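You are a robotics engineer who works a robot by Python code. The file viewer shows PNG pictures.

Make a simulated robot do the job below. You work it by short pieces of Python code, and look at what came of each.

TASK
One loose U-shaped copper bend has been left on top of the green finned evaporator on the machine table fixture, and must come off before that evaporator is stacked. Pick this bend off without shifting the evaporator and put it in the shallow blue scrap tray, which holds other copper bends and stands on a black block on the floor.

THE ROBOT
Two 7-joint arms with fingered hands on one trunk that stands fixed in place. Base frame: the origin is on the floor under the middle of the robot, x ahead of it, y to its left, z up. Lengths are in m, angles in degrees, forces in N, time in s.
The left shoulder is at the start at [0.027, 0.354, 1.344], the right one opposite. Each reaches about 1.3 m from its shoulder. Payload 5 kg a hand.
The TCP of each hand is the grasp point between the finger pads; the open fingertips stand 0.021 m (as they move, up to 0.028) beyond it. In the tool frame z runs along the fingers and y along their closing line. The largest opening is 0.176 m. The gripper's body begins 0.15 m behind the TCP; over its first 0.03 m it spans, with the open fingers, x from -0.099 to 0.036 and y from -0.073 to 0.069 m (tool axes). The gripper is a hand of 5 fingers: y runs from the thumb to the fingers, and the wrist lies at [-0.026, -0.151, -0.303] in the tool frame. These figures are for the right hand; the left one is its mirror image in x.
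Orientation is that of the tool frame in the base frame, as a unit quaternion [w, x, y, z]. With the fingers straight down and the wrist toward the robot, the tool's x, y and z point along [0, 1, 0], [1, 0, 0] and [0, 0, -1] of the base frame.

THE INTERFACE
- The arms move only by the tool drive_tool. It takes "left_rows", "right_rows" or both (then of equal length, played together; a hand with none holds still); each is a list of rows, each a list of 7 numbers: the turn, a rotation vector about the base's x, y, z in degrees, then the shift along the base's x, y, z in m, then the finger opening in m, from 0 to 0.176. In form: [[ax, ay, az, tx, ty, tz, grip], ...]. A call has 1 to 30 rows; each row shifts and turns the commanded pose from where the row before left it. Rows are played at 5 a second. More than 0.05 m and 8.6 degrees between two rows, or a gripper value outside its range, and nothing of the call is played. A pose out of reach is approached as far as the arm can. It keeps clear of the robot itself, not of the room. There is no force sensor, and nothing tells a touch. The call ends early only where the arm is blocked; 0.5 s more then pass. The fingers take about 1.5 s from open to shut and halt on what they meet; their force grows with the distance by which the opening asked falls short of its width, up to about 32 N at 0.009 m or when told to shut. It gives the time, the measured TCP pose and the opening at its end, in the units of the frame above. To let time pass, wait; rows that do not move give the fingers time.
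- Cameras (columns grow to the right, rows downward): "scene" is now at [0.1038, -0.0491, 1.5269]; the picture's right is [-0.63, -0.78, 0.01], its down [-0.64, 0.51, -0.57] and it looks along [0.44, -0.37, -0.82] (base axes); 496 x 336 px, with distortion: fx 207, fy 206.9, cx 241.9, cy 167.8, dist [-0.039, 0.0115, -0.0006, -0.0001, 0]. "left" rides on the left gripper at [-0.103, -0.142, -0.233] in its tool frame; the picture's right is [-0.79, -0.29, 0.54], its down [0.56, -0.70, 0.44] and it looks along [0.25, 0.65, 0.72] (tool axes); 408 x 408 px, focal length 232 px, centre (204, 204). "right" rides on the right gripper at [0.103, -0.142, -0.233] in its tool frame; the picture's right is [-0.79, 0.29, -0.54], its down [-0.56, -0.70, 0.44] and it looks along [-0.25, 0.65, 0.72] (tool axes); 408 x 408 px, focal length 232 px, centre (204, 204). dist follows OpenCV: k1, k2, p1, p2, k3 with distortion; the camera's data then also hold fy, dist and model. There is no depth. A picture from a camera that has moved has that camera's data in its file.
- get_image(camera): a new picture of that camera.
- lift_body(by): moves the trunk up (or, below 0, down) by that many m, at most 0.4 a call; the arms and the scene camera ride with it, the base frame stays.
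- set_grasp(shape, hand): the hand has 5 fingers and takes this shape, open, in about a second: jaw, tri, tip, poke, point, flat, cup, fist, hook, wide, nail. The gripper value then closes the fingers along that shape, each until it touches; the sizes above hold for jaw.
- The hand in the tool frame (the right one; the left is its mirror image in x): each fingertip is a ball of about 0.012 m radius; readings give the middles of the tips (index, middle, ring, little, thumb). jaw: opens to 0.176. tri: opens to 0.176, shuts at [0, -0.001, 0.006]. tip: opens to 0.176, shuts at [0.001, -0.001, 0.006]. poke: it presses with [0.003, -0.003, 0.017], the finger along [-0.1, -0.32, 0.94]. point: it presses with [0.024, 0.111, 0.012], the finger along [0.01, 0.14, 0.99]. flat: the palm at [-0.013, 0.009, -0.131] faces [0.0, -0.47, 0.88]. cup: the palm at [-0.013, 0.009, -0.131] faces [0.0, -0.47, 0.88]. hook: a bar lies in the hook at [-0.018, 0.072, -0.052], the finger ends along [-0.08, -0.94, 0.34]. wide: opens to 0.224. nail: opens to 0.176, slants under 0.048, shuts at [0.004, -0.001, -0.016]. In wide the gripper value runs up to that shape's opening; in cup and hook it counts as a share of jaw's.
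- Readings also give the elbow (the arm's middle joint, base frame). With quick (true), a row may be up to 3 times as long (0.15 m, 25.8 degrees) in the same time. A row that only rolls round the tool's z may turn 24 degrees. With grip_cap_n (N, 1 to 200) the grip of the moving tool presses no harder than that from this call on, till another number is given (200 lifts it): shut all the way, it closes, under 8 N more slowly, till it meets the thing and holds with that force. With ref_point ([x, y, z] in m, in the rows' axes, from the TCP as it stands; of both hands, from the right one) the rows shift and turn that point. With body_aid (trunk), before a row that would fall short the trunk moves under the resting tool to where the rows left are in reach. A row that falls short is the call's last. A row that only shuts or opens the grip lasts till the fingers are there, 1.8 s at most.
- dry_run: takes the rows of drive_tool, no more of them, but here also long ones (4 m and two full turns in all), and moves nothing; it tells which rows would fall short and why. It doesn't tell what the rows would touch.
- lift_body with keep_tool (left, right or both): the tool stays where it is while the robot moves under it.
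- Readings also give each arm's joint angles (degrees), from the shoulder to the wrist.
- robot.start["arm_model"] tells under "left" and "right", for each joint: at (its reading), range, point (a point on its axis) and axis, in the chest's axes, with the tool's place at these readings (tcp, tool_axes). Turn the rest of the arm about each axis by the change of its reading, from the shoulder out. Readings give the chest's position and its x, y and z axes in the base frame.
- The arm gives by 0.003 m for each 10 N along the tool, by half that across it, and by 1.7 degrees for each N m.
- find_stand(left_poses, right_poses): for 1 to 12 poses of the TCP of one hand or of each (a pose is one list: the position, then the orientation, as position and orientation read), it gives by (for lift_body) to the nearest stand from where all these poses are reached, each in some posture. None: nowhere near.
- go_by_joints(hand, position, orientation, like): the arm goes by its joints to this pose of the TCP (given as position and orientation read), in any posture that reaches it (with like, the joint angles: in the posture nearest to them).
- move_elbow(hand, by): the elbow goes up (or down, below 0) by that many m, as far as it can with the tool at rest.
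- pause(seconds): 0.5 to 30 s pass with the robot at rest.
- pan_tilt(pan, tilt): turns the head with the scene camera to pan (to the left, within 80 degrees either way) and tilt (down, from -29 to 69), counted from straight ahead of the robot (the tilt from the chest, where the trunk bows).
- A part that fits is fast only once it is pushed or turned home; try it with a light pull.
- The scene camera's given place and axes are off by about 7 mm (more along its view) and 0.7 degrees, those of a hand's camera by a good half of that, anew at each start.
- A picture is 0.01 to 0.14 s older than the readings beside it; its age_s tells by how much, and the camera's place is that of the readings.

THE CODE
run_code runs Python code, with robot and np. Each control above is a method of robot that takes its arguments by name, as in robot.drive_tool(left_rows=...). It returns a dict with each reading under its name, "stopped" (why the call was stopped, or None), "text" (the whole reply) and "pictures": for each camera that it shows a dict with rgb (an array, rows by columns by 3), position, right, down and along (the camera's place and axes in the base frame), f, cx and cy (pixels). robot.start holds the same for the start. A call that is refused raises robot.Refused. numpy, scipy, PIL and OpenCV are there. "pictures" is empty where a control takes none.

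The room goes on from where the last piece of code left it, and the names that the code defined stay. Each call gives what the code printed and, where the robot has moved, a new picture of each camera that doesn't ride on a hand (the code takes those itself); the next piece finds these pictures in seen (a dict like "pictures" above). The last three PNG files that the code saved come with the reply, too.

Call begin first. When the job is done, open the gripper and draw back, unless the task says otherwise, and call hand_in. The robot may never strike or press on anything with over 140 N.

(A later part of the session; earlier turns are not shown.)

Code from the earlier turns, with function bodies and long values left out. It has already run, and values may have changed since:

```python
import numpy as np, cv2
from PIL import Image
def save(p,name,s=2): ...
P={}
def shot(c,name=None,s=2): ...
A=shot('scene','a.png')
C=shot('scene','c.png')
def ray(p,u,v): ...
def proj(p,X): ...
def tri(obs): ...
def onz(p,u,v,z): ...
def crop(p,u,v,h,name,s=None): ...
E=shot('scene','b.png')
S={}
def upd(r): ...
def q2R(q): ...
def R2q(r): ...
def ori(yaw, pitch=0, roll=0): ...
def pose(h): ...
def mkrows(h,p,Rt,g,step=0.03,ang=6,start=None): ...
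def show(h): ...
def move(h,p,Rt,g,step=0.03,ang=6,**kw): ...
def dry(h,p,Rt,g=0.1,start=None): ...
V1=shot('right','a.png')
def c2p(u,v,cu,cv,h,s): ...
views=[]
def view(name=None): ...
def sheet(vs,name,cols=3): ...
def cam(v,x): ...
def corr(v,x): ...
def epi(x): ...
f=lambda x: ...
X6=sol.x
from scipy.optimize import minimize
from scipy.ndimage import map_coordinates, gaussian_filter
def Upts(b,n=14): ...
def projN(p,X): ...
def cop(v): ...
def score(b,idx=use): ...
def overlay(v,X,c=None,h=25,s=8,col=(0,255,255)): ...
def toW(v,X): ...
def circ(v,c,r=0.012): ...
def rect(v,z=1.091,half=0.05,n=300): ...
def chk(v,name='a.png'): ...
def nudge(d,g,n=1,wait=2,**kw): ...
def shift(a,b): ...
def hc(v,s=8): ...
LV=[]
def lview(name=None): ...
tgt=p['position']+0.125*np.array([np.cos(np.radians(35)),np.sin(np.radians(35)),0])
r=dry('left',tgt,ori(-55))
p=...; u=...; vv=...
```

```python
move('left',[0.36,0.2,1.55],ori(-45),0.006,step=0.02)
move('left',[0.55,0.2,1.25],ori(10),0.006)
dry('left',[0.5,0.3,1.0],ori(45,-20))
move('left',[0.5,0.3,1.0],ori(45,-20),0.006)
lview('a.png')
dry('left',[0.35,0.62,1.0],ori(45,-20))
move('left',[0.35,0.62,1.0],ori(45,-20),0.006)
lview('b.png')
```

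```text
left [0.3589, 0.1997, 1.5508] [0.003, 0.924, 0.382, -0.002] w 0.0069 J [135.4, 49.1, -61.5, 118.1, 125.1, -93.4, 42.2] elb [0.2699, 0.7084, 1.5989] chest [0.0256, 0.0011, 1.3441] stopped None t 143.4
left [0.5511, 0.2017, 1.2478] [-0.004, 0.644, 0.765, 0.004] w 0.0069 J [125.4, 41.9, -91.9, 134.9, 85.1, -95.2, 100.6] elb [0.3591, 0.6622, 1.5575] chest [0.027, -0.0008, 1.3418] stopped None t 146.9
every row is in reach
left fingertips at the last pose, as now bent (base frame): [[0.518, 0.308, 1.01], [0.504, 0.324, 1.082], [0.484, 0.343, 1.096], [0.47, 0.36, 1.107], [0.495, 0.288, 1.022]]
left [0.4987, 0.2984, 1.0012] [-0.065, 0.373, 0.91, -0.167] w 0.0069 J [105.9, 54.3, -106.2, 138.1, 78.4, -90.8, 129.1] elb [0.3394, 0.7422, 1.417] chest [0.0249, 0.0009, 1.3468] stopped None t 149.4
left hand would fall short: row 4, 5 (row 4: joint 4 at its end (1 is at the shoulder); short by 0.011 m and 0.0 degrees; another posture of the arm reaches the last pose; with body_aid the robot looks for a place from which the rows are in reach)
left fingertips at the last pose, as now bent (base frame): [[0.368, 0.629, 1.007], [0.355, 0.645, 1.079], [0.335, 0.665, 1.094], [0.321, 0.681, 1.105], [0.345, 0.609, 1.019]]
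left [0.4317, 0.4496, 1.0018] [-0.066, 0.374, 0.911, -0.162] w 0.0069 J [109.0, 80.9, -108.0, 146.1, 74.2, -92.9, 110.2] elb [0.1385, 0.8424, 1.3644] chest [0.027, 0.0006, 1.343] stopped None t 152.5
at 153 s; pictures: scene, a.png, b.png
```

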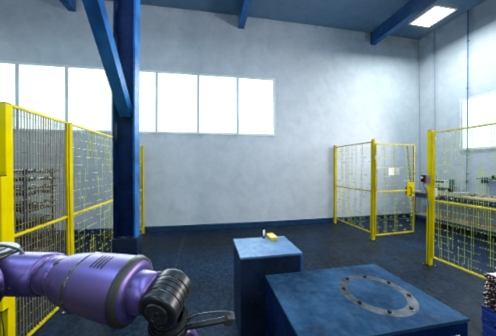

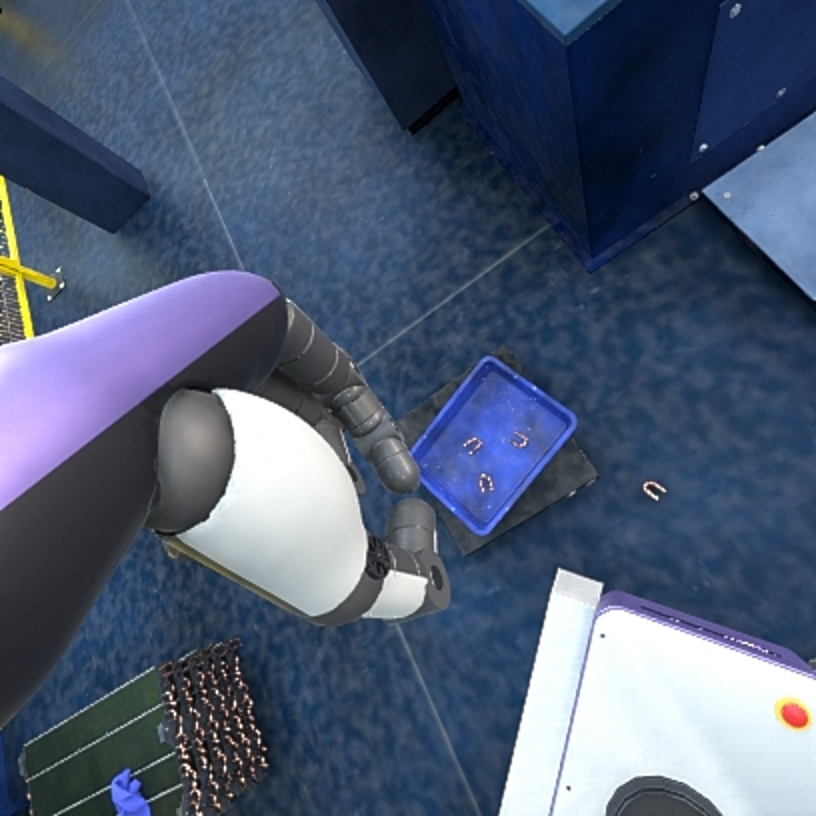

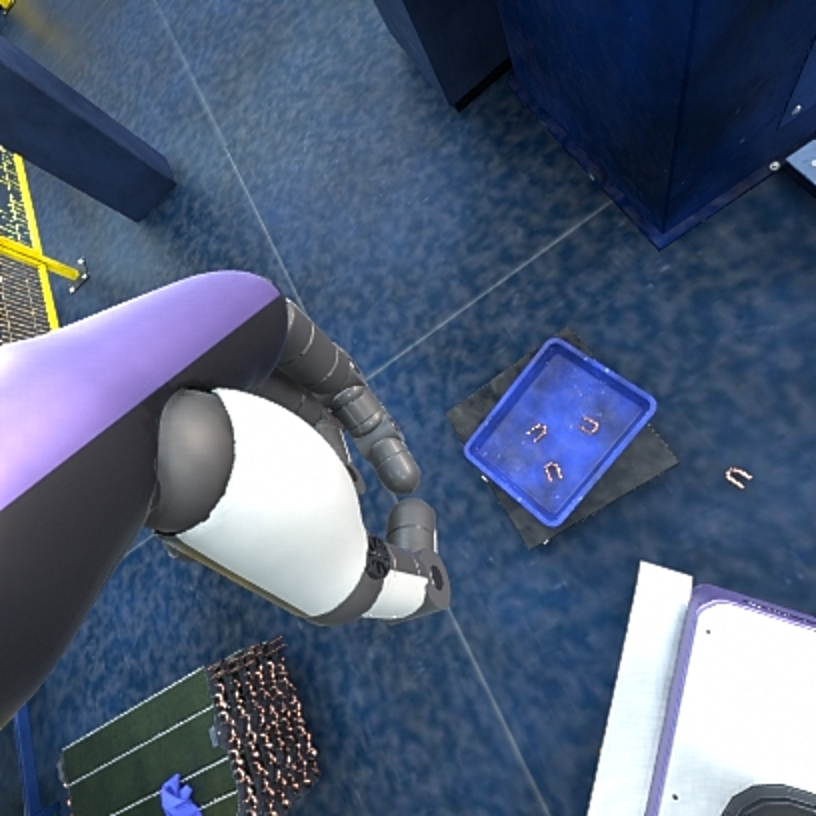

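```python
L0=P['left'];L1,L2,L3=LV[:3]
def T2(name,*o):
    X,rs=tri([(p,u/2,v/2) for p,u,v in o]);print(name,X,np.abs(rs).max());return X
tc=[T2('tray far',(L1,517,544),(L2,488,354),(L3,554,337)),
T2('tray right',(L0,545,688),(L1,612,597),(L2,578,421),(L3,657,405)),
T2('tray near',(L1,547,736),(L2,482,537),(L3,554,528))]
b1=T2('b1',(L0,517,742),(L1,563,624),(L2,519,439),(L3,589,425))
b2=T2('b2',(L0,488,775),(L1,521,634),(L2,473,445),(L3,537,433))
b3=T2('b3',(L0,521,809),(L1,540,674),(L2,486,483),(L3,553,471))
T2('floor bend',(L0,641,712),(L1,709,663),(L2,653,490),(L3,738,477))
T2('block corner',(L0,597,731),(L1,651,652),(L2,597,475),(L3,678,462))
T2('ped top corner',(L1,510,330),(L2,565,41),(E,686,400),(A,350,92))
T2('ped floor corner',(L0,480,566),(L1,592,458),(L2,592,271),(L3,660,249))
T2('ped top far',(L0,491,171),(P['right'],390,191),(C,351,349))
T2('stack corner',(L2,157,668),(L3,205,668))
T2('base corner',(L1,632,768),(L2,560,568),(L3,641,562))
tc.append(onz(L3,463/2,451/2,np.mean([t[2] for t in tc])));print(tc[-1],np.mean(tc,0))
T2('hose block',(C,690,620),(P['right'],55,790))
T2('black sensor',(C,572,570),(P['right'],265,585),(V1,15,603))
```

```text
tray far [0.8089 0.5531 0.1438] 1.3
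tray right [0.6928 0.3071 0.105 ] 1.3
tray near [0.3663 0.4585 0.1444] 0.7
b1 [0.6166 0.4353 0.1029] 1.1
b2 [0.5766 0.5515 0.0908] 0.9
b3 [0.4907 0.4939 0.0937] 0.7
floor bend [0.5752 0.1202 0.0333] 0.8
block corner [0.5779 0.2401 0.0507] 1.0
ped top corner [1.1455 0.3766 0.6749] 2.8
ped floor corner [1.1004 0.3662 0.0319] 1.2
ped top far [ 1.8228 -0.3635  0.7322] 1.6
stack corner [-0.2192  1.2034  0.2918] 0.5
base corner [0.3513 0.2752 0.1454] 1.3
[0.4842 0.714  0.131 ] [0.588  0.5082 0.131 ]
hose block [ 0.2995 -0.4739  0.9501] 17.6
black sensor [ 0.6695 -0.6508  0.4623] 1.9
at 153 s; pictures: none, as the robot has not moved
```

```python
for hand in ('right','left'):
  for pos in ([0.59,0.5,0.09],[0.55,0.43,0.09],[0.5,0.45,0.09]):
    out=[]
    for pitch in (0,20,40):
        for yaw in (0,30,60,90,120):
            t=robot.find_stand(**{hand+'_poses':[pos+R2q(ori(yaw,pitch))]})['text']
            out.append('%d/%d:%s'%(yaw,pitch,t.replace('by: ','')))
    print(hand,pos,' '.join(out))
```

```text
right [0.59, 0.5, 0.09] 0/0:None 30/0:None 60/0:None 90/0:None 120/0:None 0/20:None 30/20:None 60/20:-0.5 90/20:None 120/20:None 0/40:None 30/40:None 60/40:None 90/40:None 120/40:None
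right [0.55, 0.43, 0.09] 0/0:None 30/0:None 60/0:-0.5 90/0:-0.5 120/0:None 0/20:None 30/20:None 60/20:None 90/20:-0.5 120/20:None 0/40:None 30/40:None 60/40:None 90/40:-0.5 120/40:None
right [0.5, 0.45, 0.09] 0/0:None 30/0:None 60/0:-0.5 90/0:-0.5 120/0:None 0/20:None 30/20:None 60/20:-0.5 90/20:-0.5 120/20:None 0/40:None 30/40:None 60/40:None 90/40:-0.5 120/40:None
left [0.59, 0.5, 0.09] 0/0:-0.3 30/0:-0.3 60/0:-0.3 90/0:-0.4 120/0:-0.4 0/20:-0.4 30/20:-0.3 60/20:-0.4 90/20:-0.4 120/20:-0.4 0/40:-0.4 30/40:-0.4 60/40:-0.4 90/40:-0.4 120/40:None
left [0.55, 0.43, 0.09] 0/0:-0.3 30/0:-0.3 60/0:-0.3 90/0:-0.4 120/0:-0.4 0/20:-0.3 30/20:-0.3 60/20:-0.4 90/20:-0.4 120/20:-0.4 0/40:-0.4 30/40:None 60/40:None 90/40:None 120/40:None
left [0.5, 0.45, 0.09] 0/0:-0.3 30/0:-0.3 60/0:-0.3 90/0:-0.3 120/0:-0.4 0/20:-0.3 30/20:None 60/20:None 90/20:-0.4 120/20:-0.4 0/40:-0.4 30/40:None 60/40:None 90/40:None 120/40:-0.4
at 153 s; pictures: scene
```

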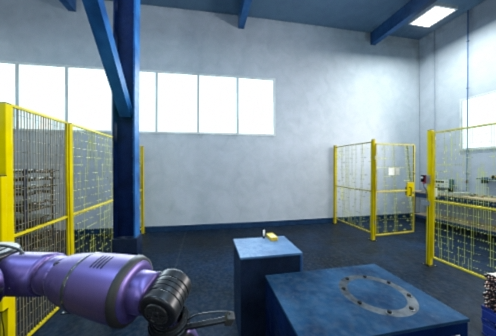

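```python
move('left',[0.6,0.55,1.2],ori(30),0.006)
robot.pan_tilt(pan=-58,tilt=22)
n0=len(views)
for p,Rt in [([0.43,-1.02,1.17],ori(-120,0)),([0.41,-0.99,1.16],ori(-120,30)),([0.44,-1.04,1.16],ori(-95,-12)),([0.43,-1.03,1.15],ori(-109,0))]:
    r=robot.dry_run(right_rows=mkrows('right',p,Rt,0.06))
    if 'every row is in reach' not in r['text']: print('skip',p,r['text']); continue
    move('right',p,Rt,0.06); view()
def fitU(vs,b0,fixz=None):
    W=[corr(v,X6) for v in vs];M=[cop(v) for v in vs]
    def mk(t): return np.array([b0[0]+t[0]*1e-3,b0[1]+t[1]*1e-3,fixz or b0[2]+t[2]*1e-3,b0[3]+t[3]*0.02,0.0123,0.026])
    def sco(t):
        U=Upts(mk(t));return -sum(map_coordinates(m,(projN(w,U)-0.5)[:,::-1].T,order=1).mean() for w,m in zip(W,M))
    best=min((minimize(sco,np.array([i,j,0,0.]),method='Powell') for i in (-2,0,2) for j in (-2,0,2)),key=lambda r:r.fun)
    return mk(best.x),best.fun
b2_,f_=fitU(views[n0:],np.array([0.435,-1.04,1.094,np.radians(-19)]));print(b2_,np.degrees(b2_[3]),f_)
sheet([overlay(corr(v,X6),Upts(b2_),h=25,s=12) for v in views[n0:]],'a.png',2)
```

```text
left [0.5985, 0.5508, 1.1984] [-0.004, 0.503, 0.864, -0.005] w 0.0069 J [118.9, 79.8, -96.4, 131.3, 70.5, -95.0, 77.1] elb [0.1409, 0.8395, 1.4041] chest [0.0263, 0.0003, 1.3491] stopped None t 155.5
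right [0.4315, -1.0209, 1.1696] [0.0, 0.967, -0.257, 0.002] w 0.059 J [9.5, 122.5, -26.3, 97.3, 87.5, -87.0, 118.8] elb [0.0252, -0.7836, 1.6031] chest [0.0267, 0.0001, 1.3491] stopped None t 158.7
right [0.4104, -0.9896, 1.1591] [0.255, 0.932, -0.25, -0.067] w 0.0601 J [-15.1, 130.0, -16.4, 109.8, 75.3, -98.9, 143.3] elb [0.152, -0.7417, 1.639] chest [0.0256, -0.0001, 1.3508] stopped None t 161.2
right [0.44, -1.0405, 1.1601] [-0.112, 0.993, -0.041, 0.005] w 0.0601 J [23.2, 119.6, -36.7, 91.1, 93.4, -74.1, 84.2] elb [-0.0281, -0.7974, 1.5672] chest [0.0257, -0.001, 1.3448] stopped None t 164.2
right [0.4295, -1.0303, 1.1504] [0.001, 0.986, -0.166, 0.0] w 0.0601 J [13.0, 123.7, -32.0, 100.4, 84.2, -78.7, 111.5] elb [0.0064, -0.7816, 1.6092] chest [0.0257, -0.0006, 1.344] stopped None t 166.3
[ 0.4315 -1.0395  1.0949 -0.4139  0.0123  0.026 ] -23.712063309850205 -0.19809173054267998
at 167 s; pictures: scene, a.png
```

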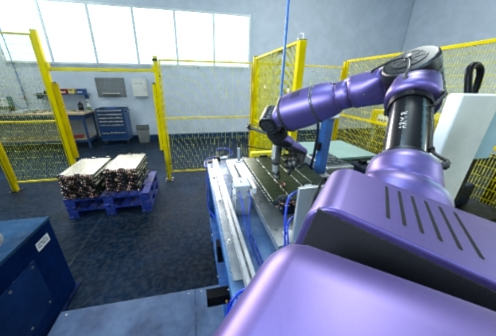

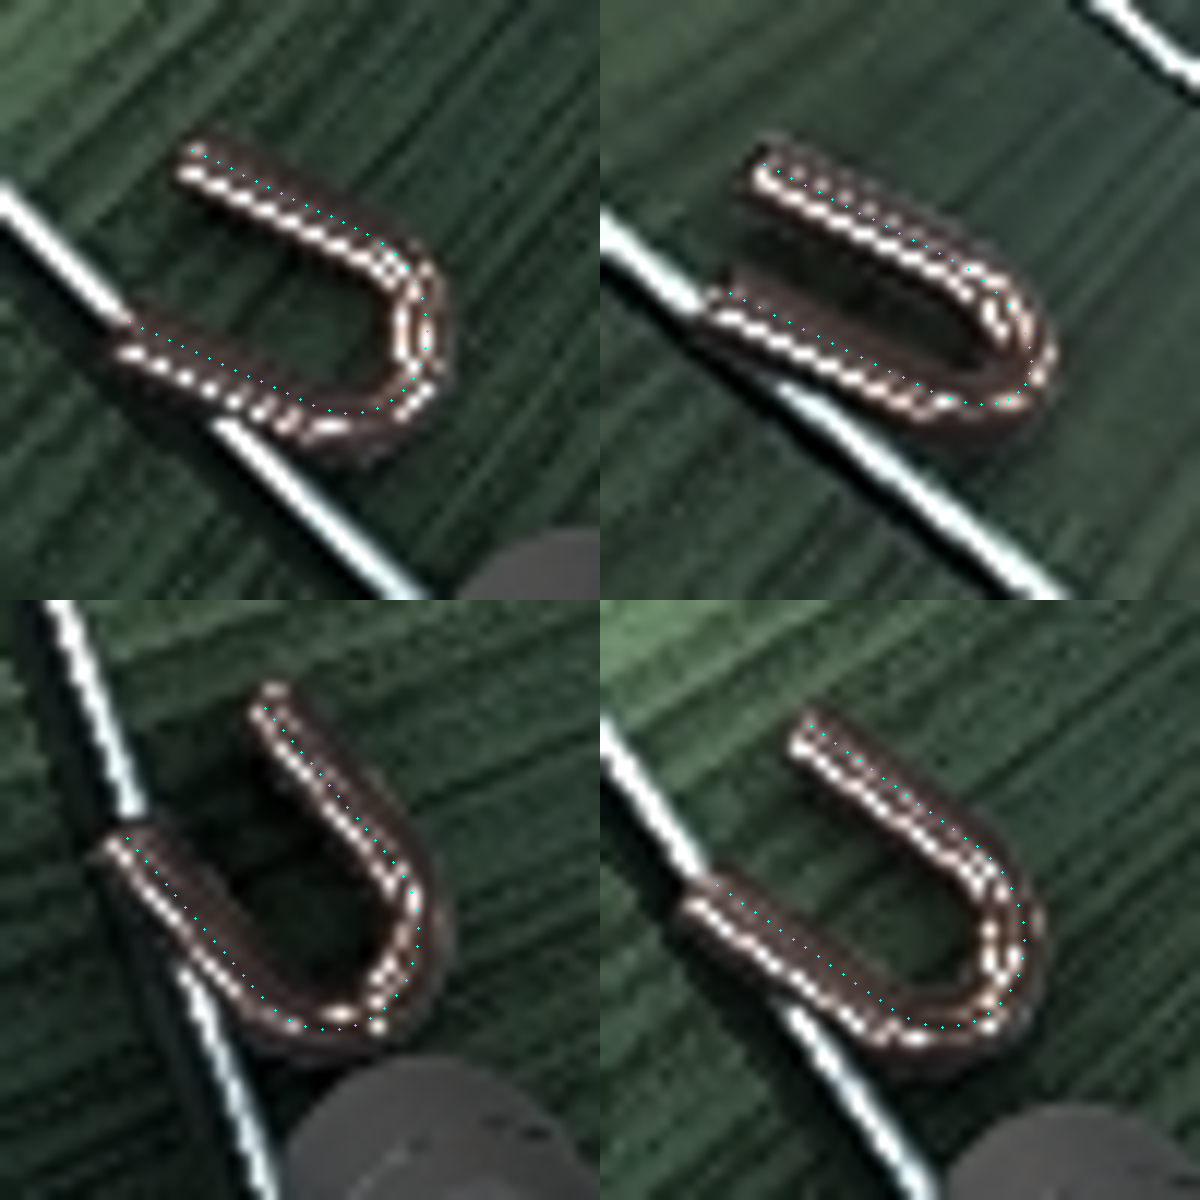

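```python
bb=b2_.copy();bb[5]=0.027
e=np.array([np.cos(bb[3]),np.sin(bb[3]),0]);s=np.array([-np.sin(bb[3]),np.cos(bb[3]),0])
YAW=np.degrees(bb[3])-90
Rg=ori(YAW,1.5)
print('tool y in base',Rg.apply([0,1,0]))
Gp=bb[:3]+0.0065*e
T=Gp-Rg.apply([0.003,-0.001,-0.008]);print(T)
g=0.044
move('right',[T[0],T[1],1.125],Rg,g,step=0.015)
upd(robot.pause(seconds=0.5))
move('right',[T[0],T[1],1.105],Rg,g,step=0.008)
upd(robot.pause(seconds=0.5))
p,_=pose('right')
nudge([(T[0]-p[0])*0.6,(T[1]-p[1])*0.6,1.092-p[2]],g,3)
v=view();chk(v);print(S['right_position'])
```

```text
tool y in base [-0.402  -0.9153  0.0262]
[ 0.4342 -1.042   1.0869]
right [0.436, -1.0409, 1.1233] [0.014, 0.978, -0.207, -0.004] w 0.041 J [8.0, 121.2, -29.3, 97.8, 83.0, -80.9, 116.2] elb [0.0315, -0.7867, 1.5871] chest [0.0261, -0.0003, 1.344] stopped None t 168.7
right [0.4321, -1.0432, 1.1067] [0.014, 0.978, -0.207, -0.004] w 0.041 J [7.5, 120.6, -30.3, 98.2, 82.2, -79.6, 117.4] elb [0.0353, -0.7943, 1.5861] chest [0.0257, -0.0, 1.3449] stopped None t 170.3
[ 0.0012  0.0007 -0.015 ] -> [ 0.4325 -1.0422  1.0916] rot [-0.13  0.06 -0.08] w 0.041 [ 0.0028  0.0345 -0.0134] [ 0.0033 -0.0354 -0.0167] None
[0.4325, -1.0423, 1.0913]
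at 173 s; pictures: scene, a.png
```

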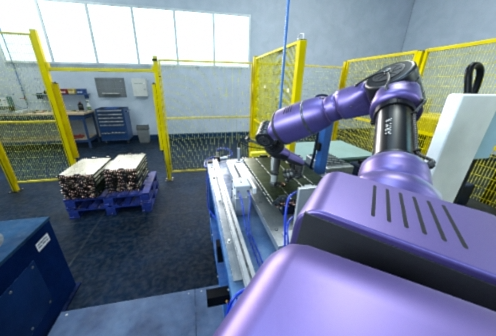

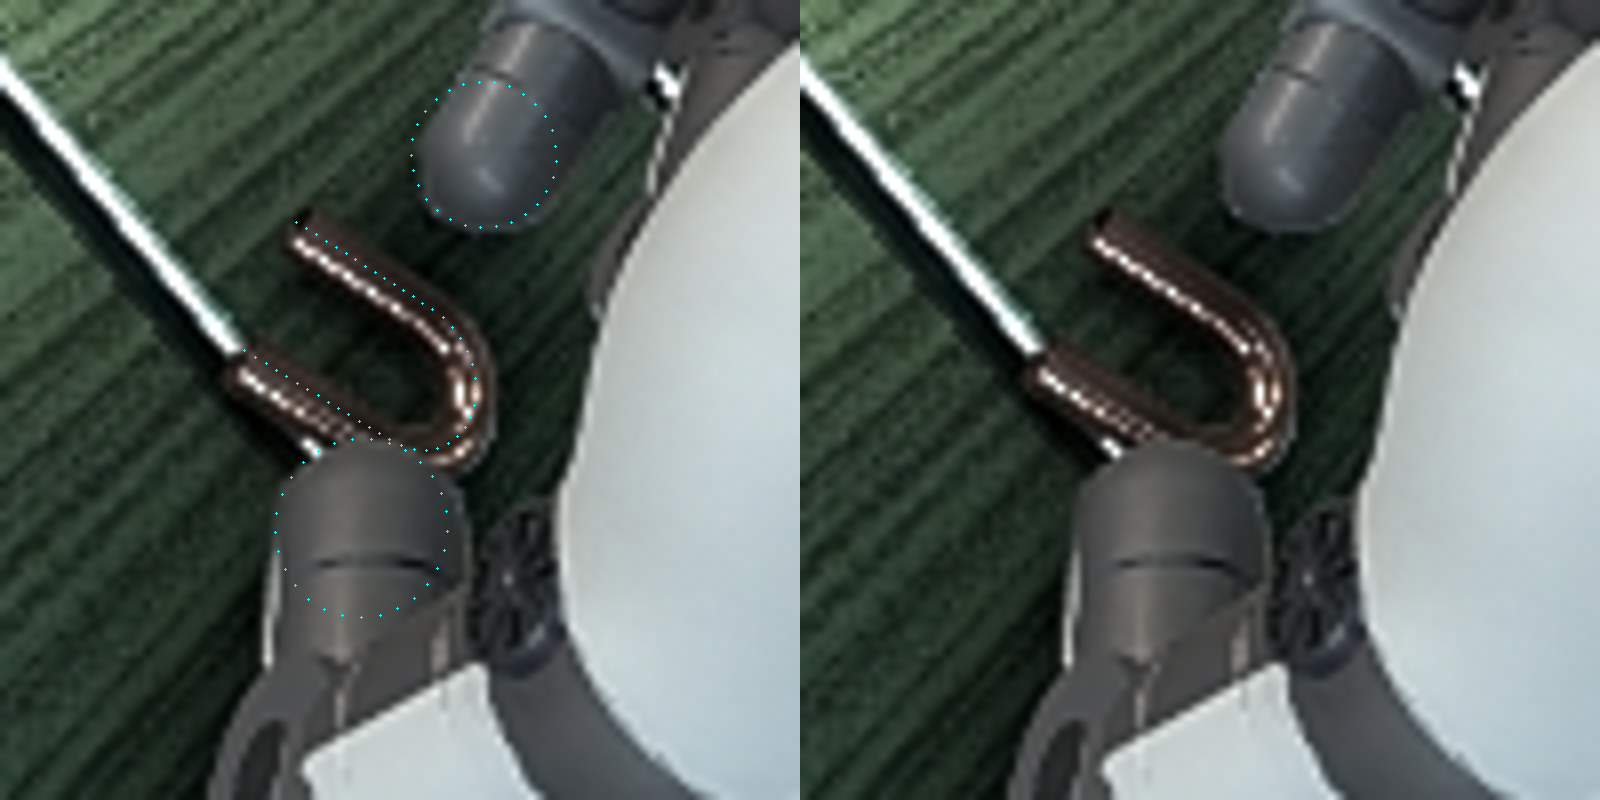

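```python
prev=v
def shift(a,b):
    ga=cv2.cvtColor(a['rgb'],cv2.COLOR_RGB2GRAY);gb=cv2.cvtColor(b['rgb'],cv2.COLOR_RGB2GRAY)
    p0=np.array([[188,233],[180,250],[208,225],[196,268]],np.float32).reshape(-1,1,2)
    p1,st,_=cv2.calcOpticalFlowPyrLK(ga,gb,p0,None,winSize=(13,13),maxLevel=0)
    return np.round((p1-p0).reshape(-1,2).astype(float),2).tolist()
seq=[v]
for k,d in enumerate([[0.001,0,-0.003],[0,0,-0.002],[0,0,-0.002],[0,0,-0.0015]]):
    nudge(d,g)
    v=view();print('   shift',shift(prev,v),v['position'],S['right_position'],S['right_fingertips'][0],S['right_fingertips'][4]);prev=v;seq.append(v)
chk(v)
```

```text
[ 0.001  0.    -0.003] -> [ 0.4338 -1.0419  1.087 ] rot [-0.1   0.17 -0.08] w 0.041 [ 0.0028  0.0345 -0.0134] [ 0.0033 -0.0354 -0.0167] None
   shift [[2.82, -0.91], [2.91, -0.71], [0.19, -0.26], [-0.18, 0.01]] [ 0.5894 -0.9469  1.3164] [0.4336, -1.0417, 1.0874] [0.0028, 0.0345, -0.0134] [0.0033, -0.0354, -0.0167]
[ 0.     0.    -0.002] -> [ 0.4338 -1.0434  1.0865] rot [-0.24  0.08 -0.19] w 0.0415 [ 0.0028  0.0345 -0.0134] [ 0.0033 -0.0354 -0.0167] None
   shift [[0.17, -0.18], [0.04, -0.26], [0.37, -0.04], [-0.24, -0.07]] [ 0.5872 -0.9462  1.3149] [0.4339, -1.0433, 1.0864] [0.0027, 0.0342, -0.0149] [0.0033, -0.0354, -0.0167]
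[ 0.     0.    -0.002] -> [ 0.4339 -1.0433  1.0861] rot [-0.35  0.11 -0.08] w 0.0419 [ 0.0027  0.0342 -0.0149] [ 0.0033 -0.0354 -0.0167] None
   shift [[0.33, -0.3], [0.33, -0.39], [0.43, -0.56], [0.52, 0.1]] [ 0.5872 -0.9461  1.3144] [0.4342, -1.0414, 1.0841] [0.0028, 0.0348, -0.0151] [0.0023, -0.035, -0.0164]
[ 0.      0.     -0.0015] -> [ 0.4334 -1.0421  1.0845] rot [-0.15 -0.05 -0.19] w 0.0409 [ 0.0029  0.0309 -0.0156] [ 0.0032 -0.0328 -0.0182] None
   shift [[0.76, 0.01], [0.79, 0.12], [-0.7, 1.89], [1.69, -2.11]] [ 0.5885 -0.9461  1.3148] [0.4335, -1.0419, 1.0849] [0.0027, 0.0324, -0.0165] [0.0034, -0.0332, -0.0167]
at 180 s; pictures: scene, a.png
```

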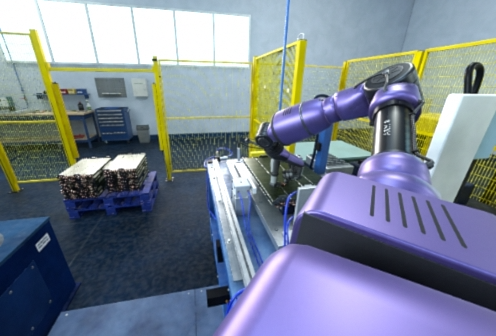

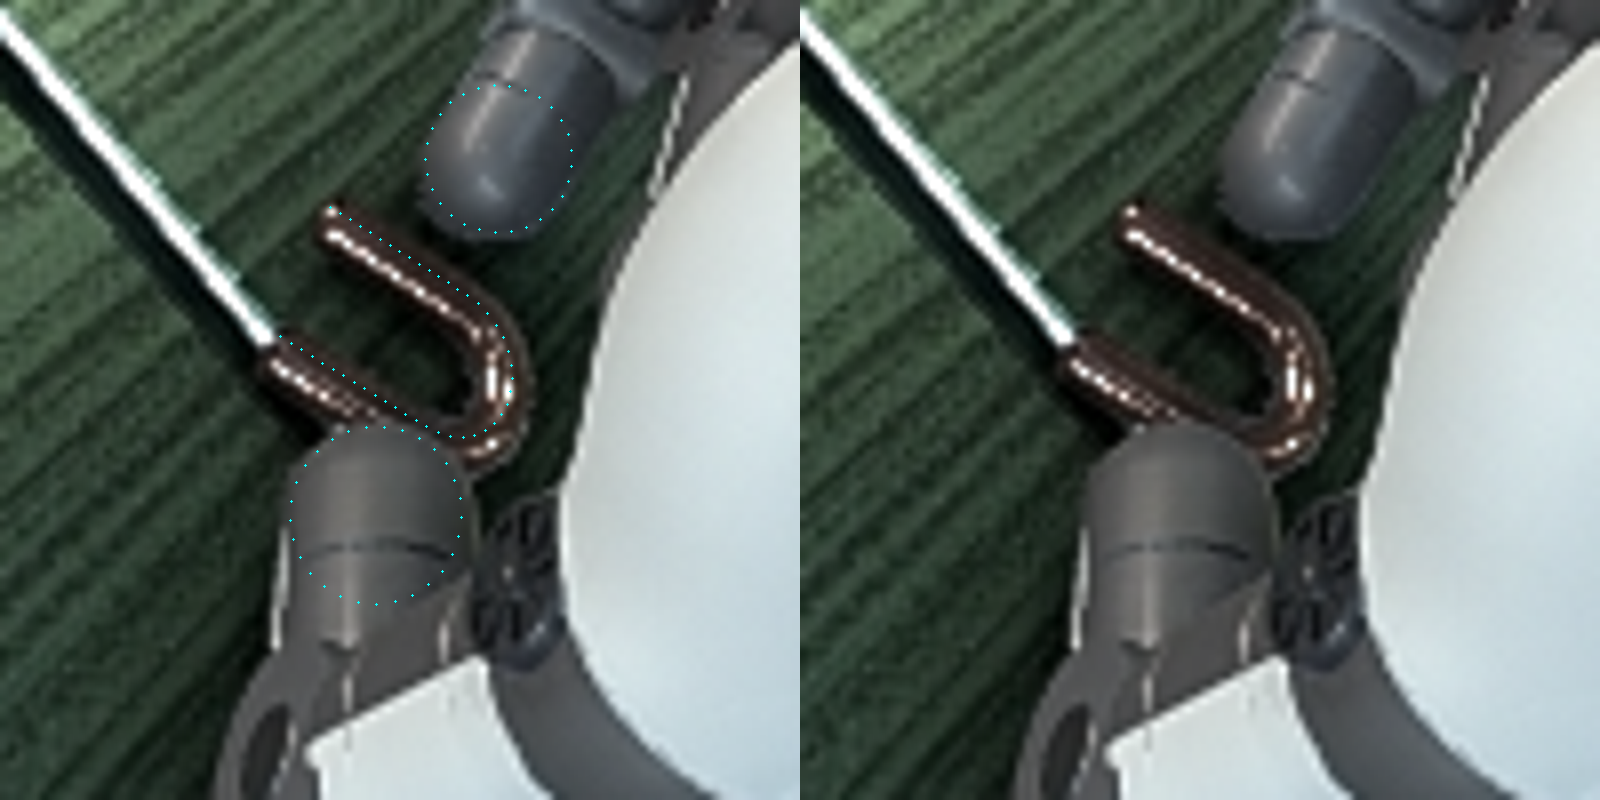

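```python
def st(tag): print(tag,S['right_position'],'w',S['right_width'],S['right_fingertips'][0],S['right_fingertips'][4],'t',S['clock'])
seq=[v]
r=upd(robot.drive_tool(right_rows=[[0,0,0,0,0,0,0.0]]*3,grip_cap_n=5));st('shut')
v=view();st('5N');seq.append(v)
upd(robot.pause(seconds=1.5));v=view();st('5N later');seq.append(v)
sheet([hc(x) for x in seq],'a.png')
```

```text
shut [0.4335, -1.0417, 1.0847] w 0.0326 [0.0047, 0.0272, -0.016] [0.0026, -0.0289, -0.0166] t 180.6
5N [0.4345, -1.0429, 1.0846] w 0.0305 [0.0039, 0.0257, -0.0151] [0.0034, -0.0288, -0.0167] t 181.4
5N later [0.4345, -1.0429, 1.0846] w 0.0305 [0.0039, 0.0257, -0.0151] [0.0034, -0.0288, -0.0167] t 183.7
at 184 s; pictures: scene, a.png
```

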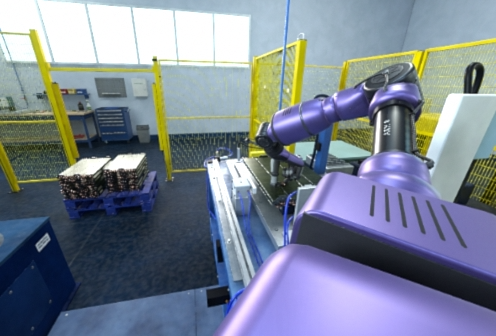

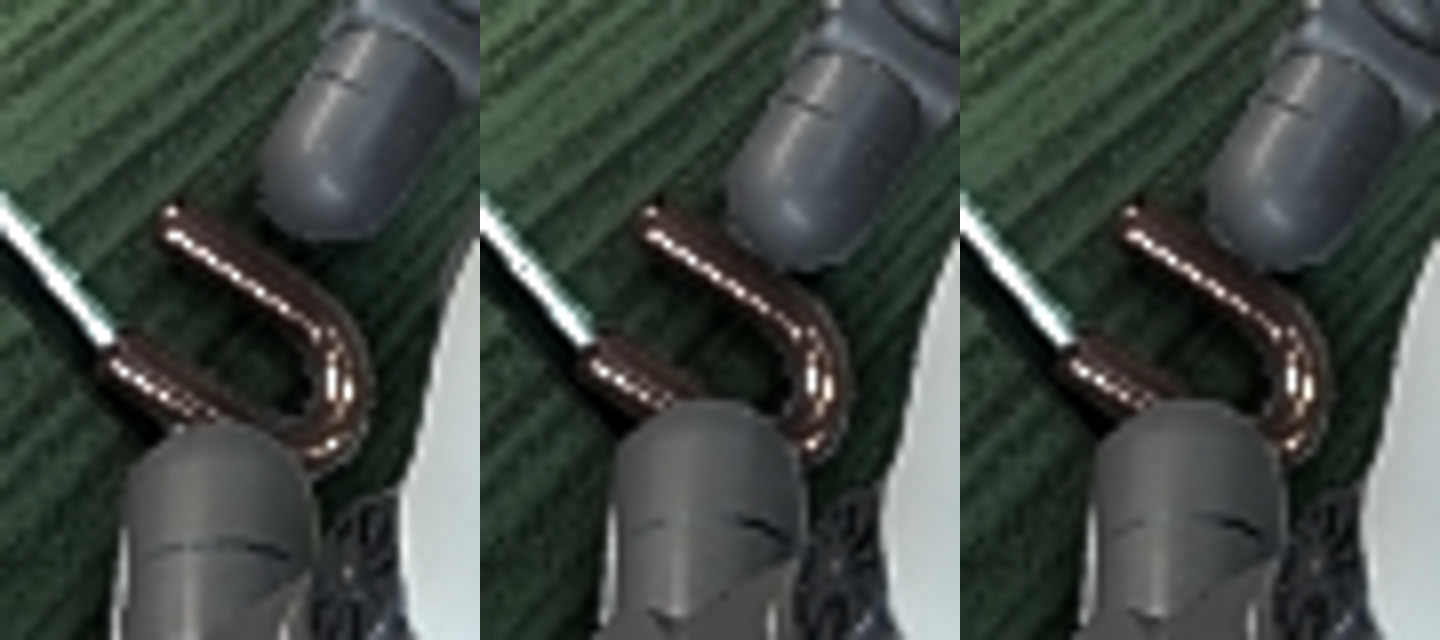

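```python
seq=[v]
for cap in (9,14):
    r=upd(robot.drive_tool(right_rows=[[0,0,0,0,0,0,0.0]]*4,grip_cap_n=cap));st('cap%d'%cap)
    v=view();st('  ');seq.append(v)
sheet([hc(x) for x in seq],'a.png')
```

```text
cap9 [0.4342, -1.0429, 1.0843] w 0.0295 [0.0043, 0.0257, -0.0159] [0.0034, -0.0288, -0.0167] t 184.6
   [0.4342, -1.0429, 1.0844] w 0.0295 [0.0043, 0.0257, -0.0159] [0.0034, -0.0288, -0.0167] t 185.4
cap14 [0.4342, -1.0428, 1.0846] w 0.029 [0.0044, 0.0266, -0.0148] [0.0034, -0.0288, -0.0167] t 186.5
   [0.4342, -1.0428, 1.0846] w 0.029 [0.0044, 0.0266, -0.0148] [0.0034, -0.0288, -0.0167] t 187.3
at 187 s; pictures: scene, a.png
```

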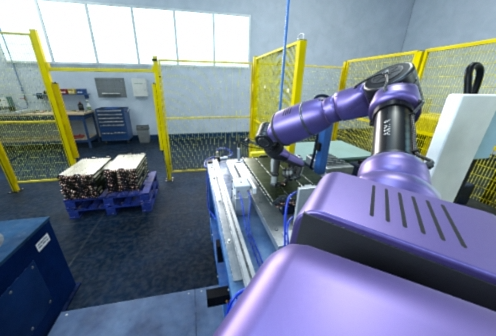

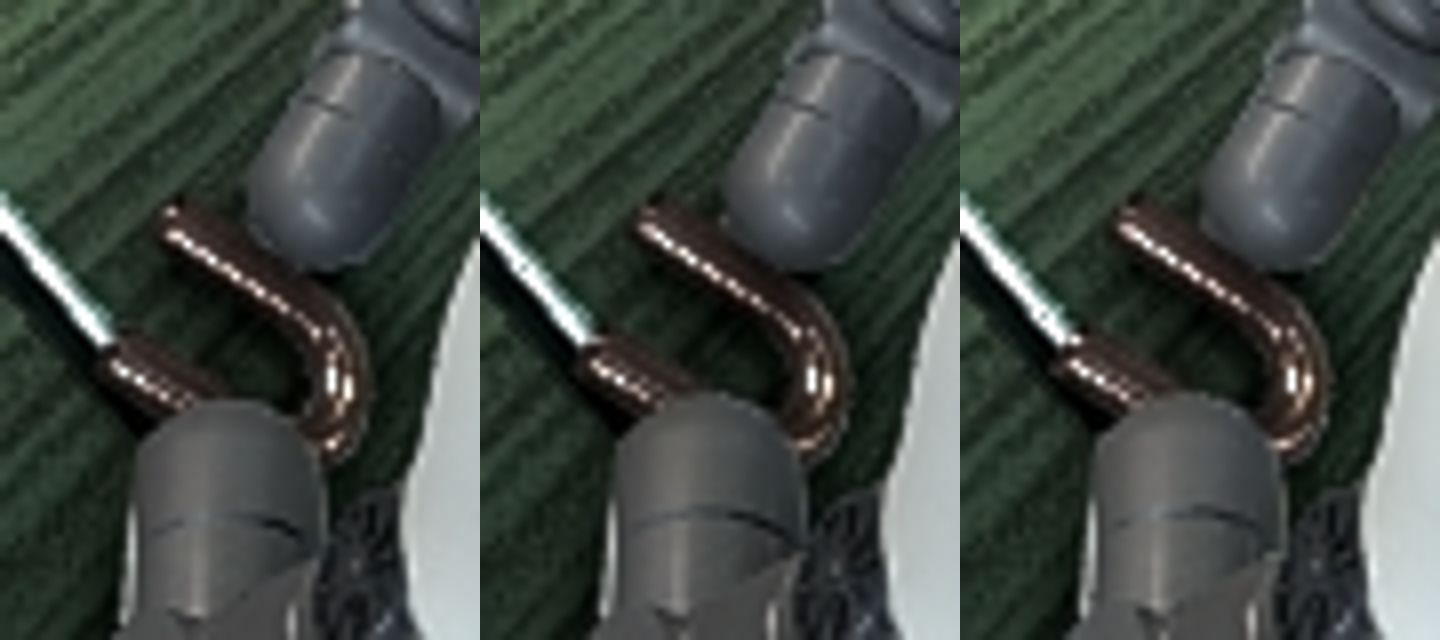

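```python
seq=[v]
for k in range(5):
    nudge([0,0,0.0025],0.0,1,1)
    v=view();st('  ');seq.append(v)
    if S['right_width']<0.015: break
sheet([hc(x) for x in seq],'a.png')
```

```text
[0.     0.     0.0025] -> [ 0.4344 -1.0431  1.0848] rot [-0.13  0.06 -0.05] w 0.0287 [ 0.0044  0.0266 -0.0148] [ 0.0034 -0.0288 -0.0167] None
   [0.4344, -1.0431, 1.0848] w 0.0284 [0.0044, 0.0266, -0.0148] [0.0034, -0.0288, -0.0167] t 188.6
[0.     0.     0.0025] -> [ 0.4342 -1.0421  1.0874] rot [-0.1   0.18  0.06] w 0.0274 [ 0.0034  0.0256 -0.016 ] [ 0.0031 -0.0285 -0.0167] None
   [0.4341, -1.0421, 1.0877] w 0.0264 [0.0034, 0.0256, -0.016] [0.0031, -0.0285, -0.0167] t 190.3
[0.     0.     0.0025] -> [ 0.4345 -1.0431  1.0895] rot [ 0.12  0.13 -0.08] w 0.026 [ 0.0034  0.0256 -0.016 ] [ 0.0037 -0.0273 -0.0163] None
   [0.4346, -1.0433, 1.0893] w 0.026 [0.0034, 0.0256, -0.016] [0.0037, -0.0273, -0.0163] t 191.7
[0.     0.     0.0025] -> [ 0.4361 -1.0422  1.0916] rot [-0.13  0.06 -0.05] w 0.026 [ 0.0034  0.0256 -0.016 ] [ 0.0037 -0.0273 -0.0163] None
   [0.4362, -1.0424, 1.0912] w 0.026 [0.0034, 0.0256, -0.016] [0.0037, -0.0273, -0.0163] t 193.0
[0.     0.     0.0025] -> [ 0.4352 -1.0433  1.0942] rot [-0.13  0.06 -0.08] w 0.026 [ 0.0034  0.0256 -0.016 ] [ 0.0037 -0.0273 -0.0163] None
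   [0.4353, -1.0436, 1.0937] w 0.026 [0.0034, 0.0256, -0.016] [0.0037, -0.0273, -0.0163] t 194.3
at 194 s; pictures: scene, a.png
```

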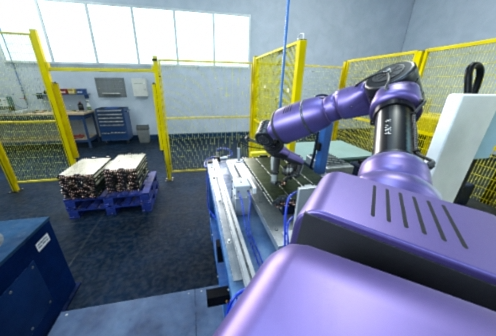

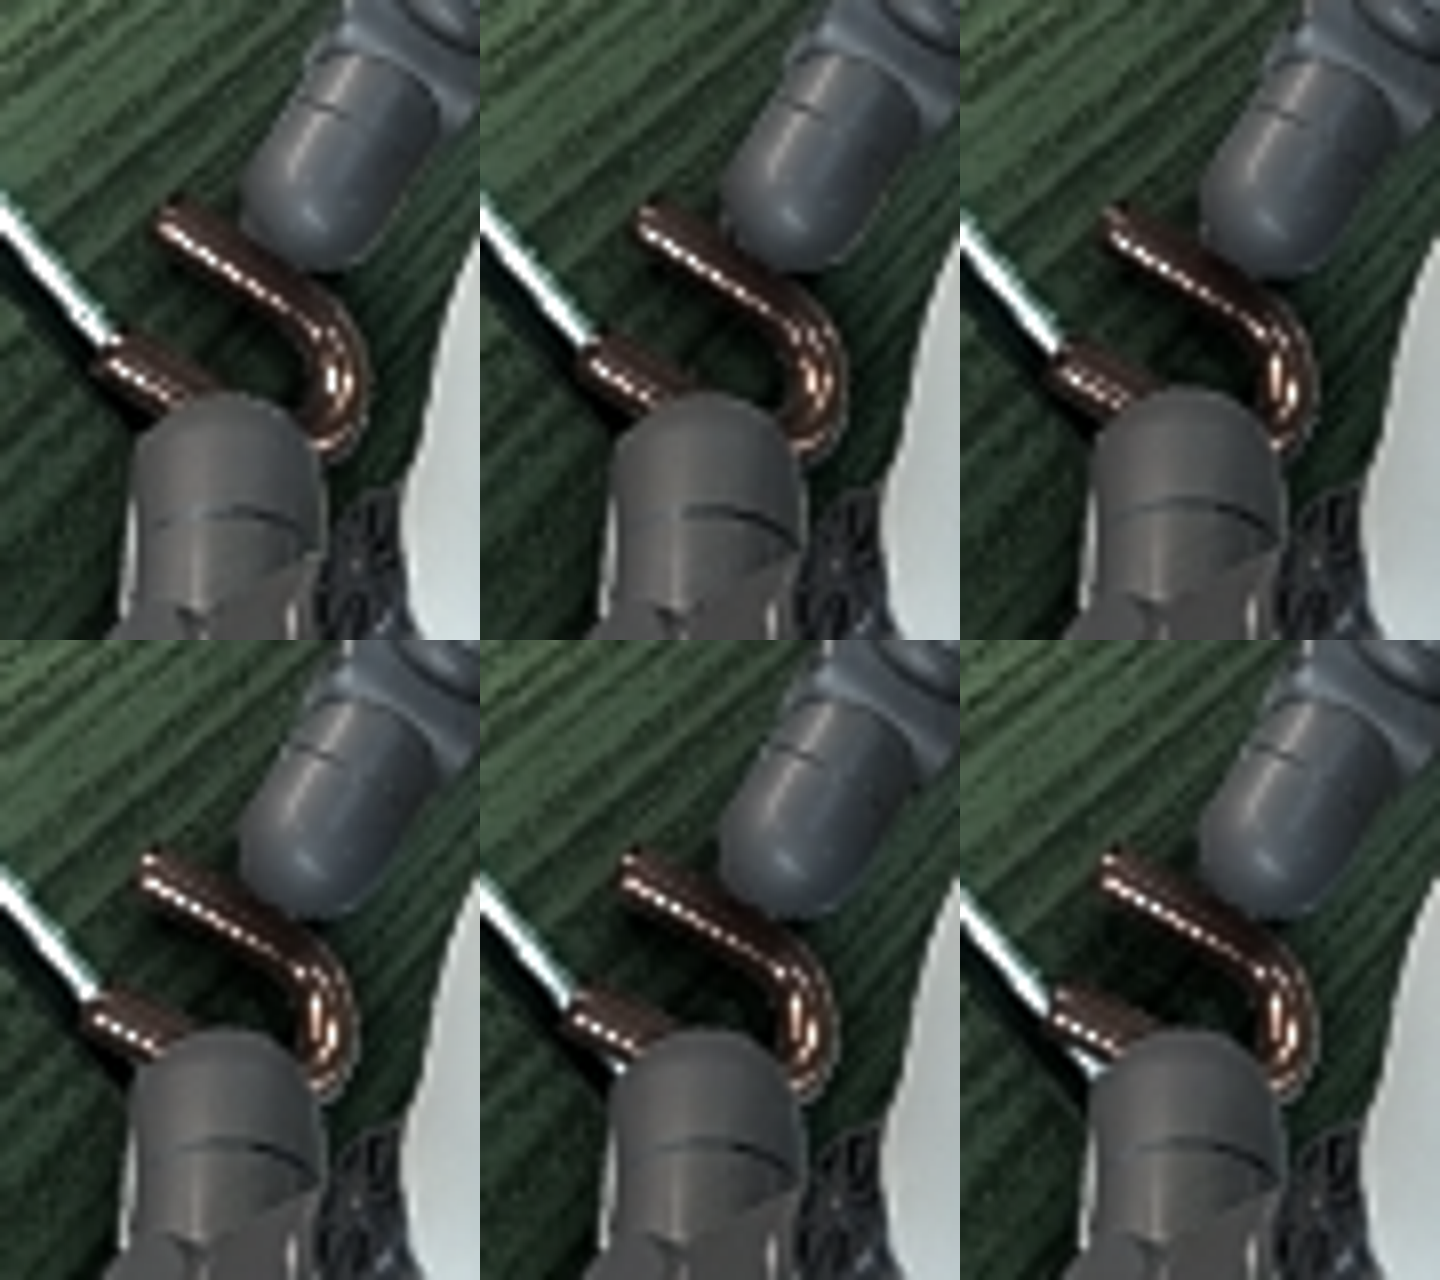

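```python
seq=[v]
def wig(n=3,a=0.008):
    rows=[]
    for i in range(n):
        rows+=[[0,0,0,0,0,a,0],[0,0,0,0,0,-a,0],[0,0,0,*(a*np.array([-0.7,-0.7,0])),0],[0,0,0,*(a*np.array([0.7,0.7,0])),0],[0,0,0,*(a*np.array([0.7,-0.7,0])),0],[0,0,0,*(a*np.array([-0.7,0.7,0])),0]]
    return upd(robot.drive_tool(right_rows=[[float(x) for x in r] for r in rows]))
for k in range(2):
    wig(2);v=view();st('wig');seq.append(v)
    if S['right_width']<0.015: break
sheet([hc(x) for x in seq],'a.png')
```

```text
wig [0.4345, -1.0441, 1.0948] w 0.0257 [0.0034, 0.0256, -0.016] [0.0037, -0.0273, -0.0163] t 197.9
wig [0.4343, -1.0426, 1.095] w 0.0257 [0.0034, 0.0256, -0.016] [0.0037, -0.0273, -0.0163] t 201.5
at 201 s; pictures: scene, a.png
```

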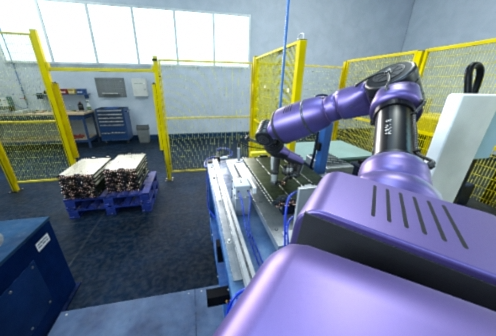

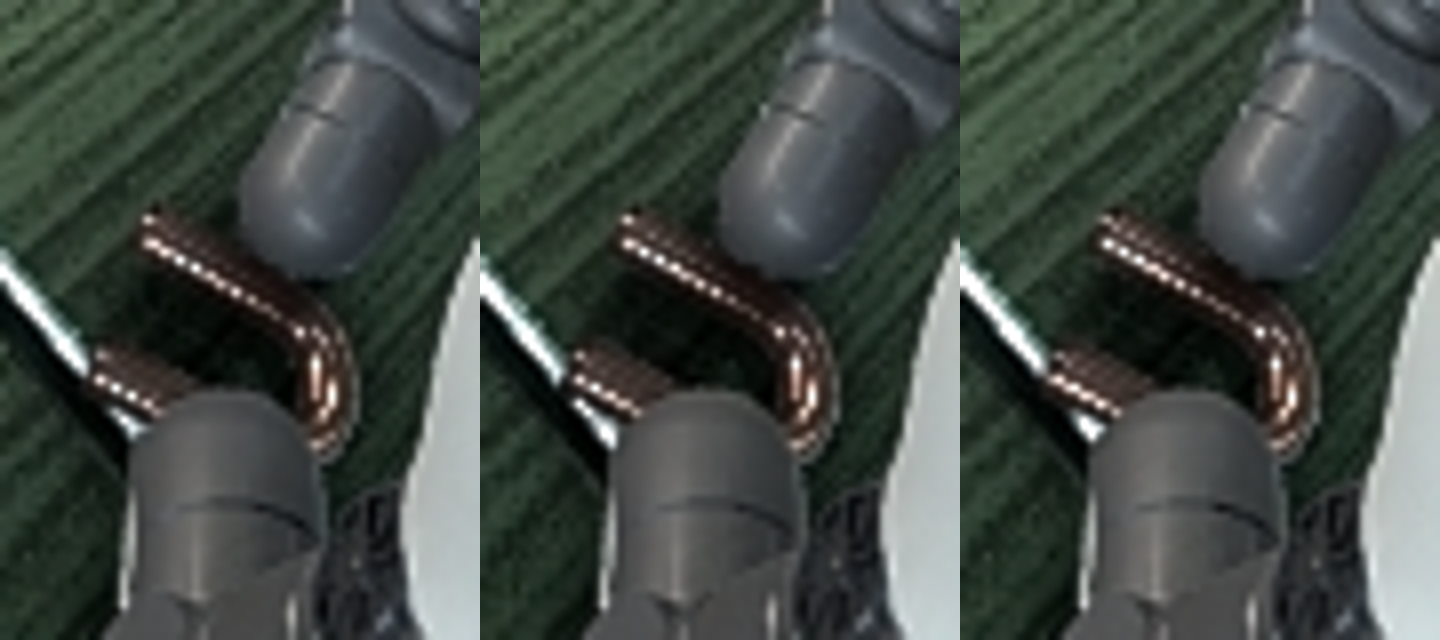

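```python
nudge([-0.012,-0.035,0.003],0.0,5)
v=view();seq=[v]
for a in (0.012,0.012,0.02,0.02,0.02):
    wig(4,a);v=view();st('wig %g'%a);seq.append(v)
    if S['right_width']<0.015: break
sheet([hc(x) for x in seq],'a.png')
```

```text
[-0.012 -0.035  0.003] -> [ 0.423  -1.0779  1.0972] rot [-0.01  0.04 -0.08] w 0.0257 [ 0.0034  0.0256 -0.016 ] [ 0.0036 -0.0275 -0.016 ] None
wig 0.012 [0.4225, -1.0774, 1.0982] w 0.0256 [0.0034, 0.0256, -0.016] [0.0034, -0.0276, -0.0171] t 210.6
wig 0.012 [0.4214, -1.0778, 1.0984] w 0.0256 [0.0034, 0.0256, -0.016] [0.0034, -0.0276, -0.0171] t 216.7
wig 0.02 [0.4222, -1.0779, 1.0985] w 0.0256 [0.0034, 0.0256, -0.016] [0.0034, -0.0276, -0.0171] t 222.7
wig 0.02 [0.4204, -1.0764, 1.0961] w 0.0253 [0.0034, 0.0256, -0.016] [0.0047, -0.0282, -0.016] t 228.7
wig 0.02 [0.422, -1.0766, 1.0989] w 0.0258 [0.0034, 0.0256, -0.016] [0.0047, -0.0282, -0.016] t 234.7
at 235 s; pictures: scene, a.png
```

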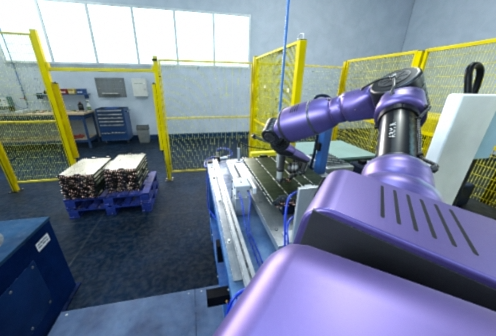

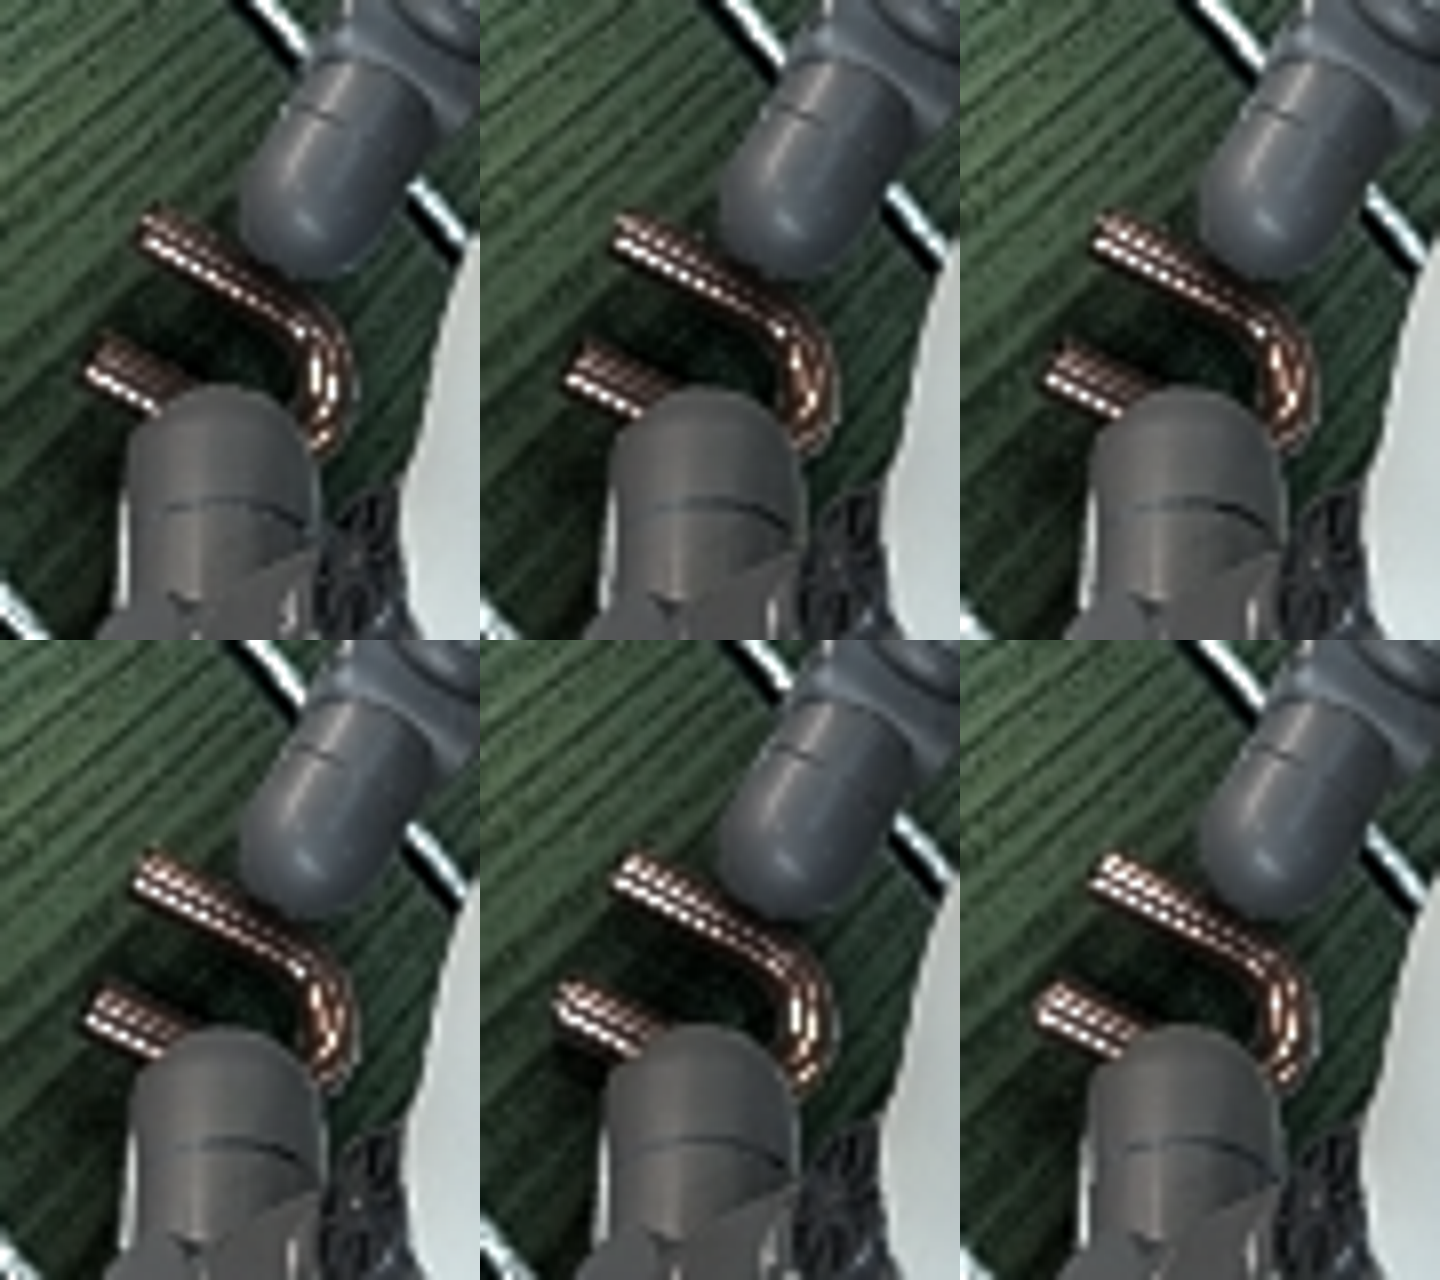

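```python
seq=[v]
def carrytest():
    rows=[]
    rows+=[[0,0,4,0.012,-0.012,0.001,0]]*5+[[0,0,-4,-0.012,0.012,-0.001,0]]*5
    rows+=[[0,0,0,0,0,0.008,0]]*3+[[0,0,0,0,0,-0.008,0]]*3
    rows+=[[0,0,4,0.012,-0.012,0.001,0]]*5+[[0,0,-4,-0.012,0.012,-0.001,0]]*5
    return upd(robot.drive_tool(right_rows=[[float(x) for x in r] for r in rows]))
for k in range(5):
    carrytest();v=view();st('carry');seq.append(v)
    if S['right_width']<0.0235: break
sheet([hc(x) for x in seq],'a.png')
```

```text
carry [0.4252, -1.0776, 1.0972] w 0.0257 [0.0034, 0.0256, -0.016] [0.003, -0.0278, -0.0157] t 241.8
carry [0.4237, -1.0784, 1.096] w 0.0257 [0.0034, 0.0256, -0.016] [0.0046, -0.0275, -0.0157] t 248.3
carry [0.423, -1.0791, 1.0985] w 0.0258 [0.0034, 0.0256, -0.016] [0.003, -0.0283, -0.0168] t 254.7
carry [0.4229, -1.0756, 1.0989] w 0.0258 [0.0034, 0.0256, -0.016] [0.0023, -0.0277, -0.0164] t 261.3
carry [0.4208, -1.0772, 1.0971] w 0.0252 [0.0034, 0.0256, -0.016] [0.0039, -0.0263, -0.0161] t 267.7
at 268 s; pictures: scene, a.png
```

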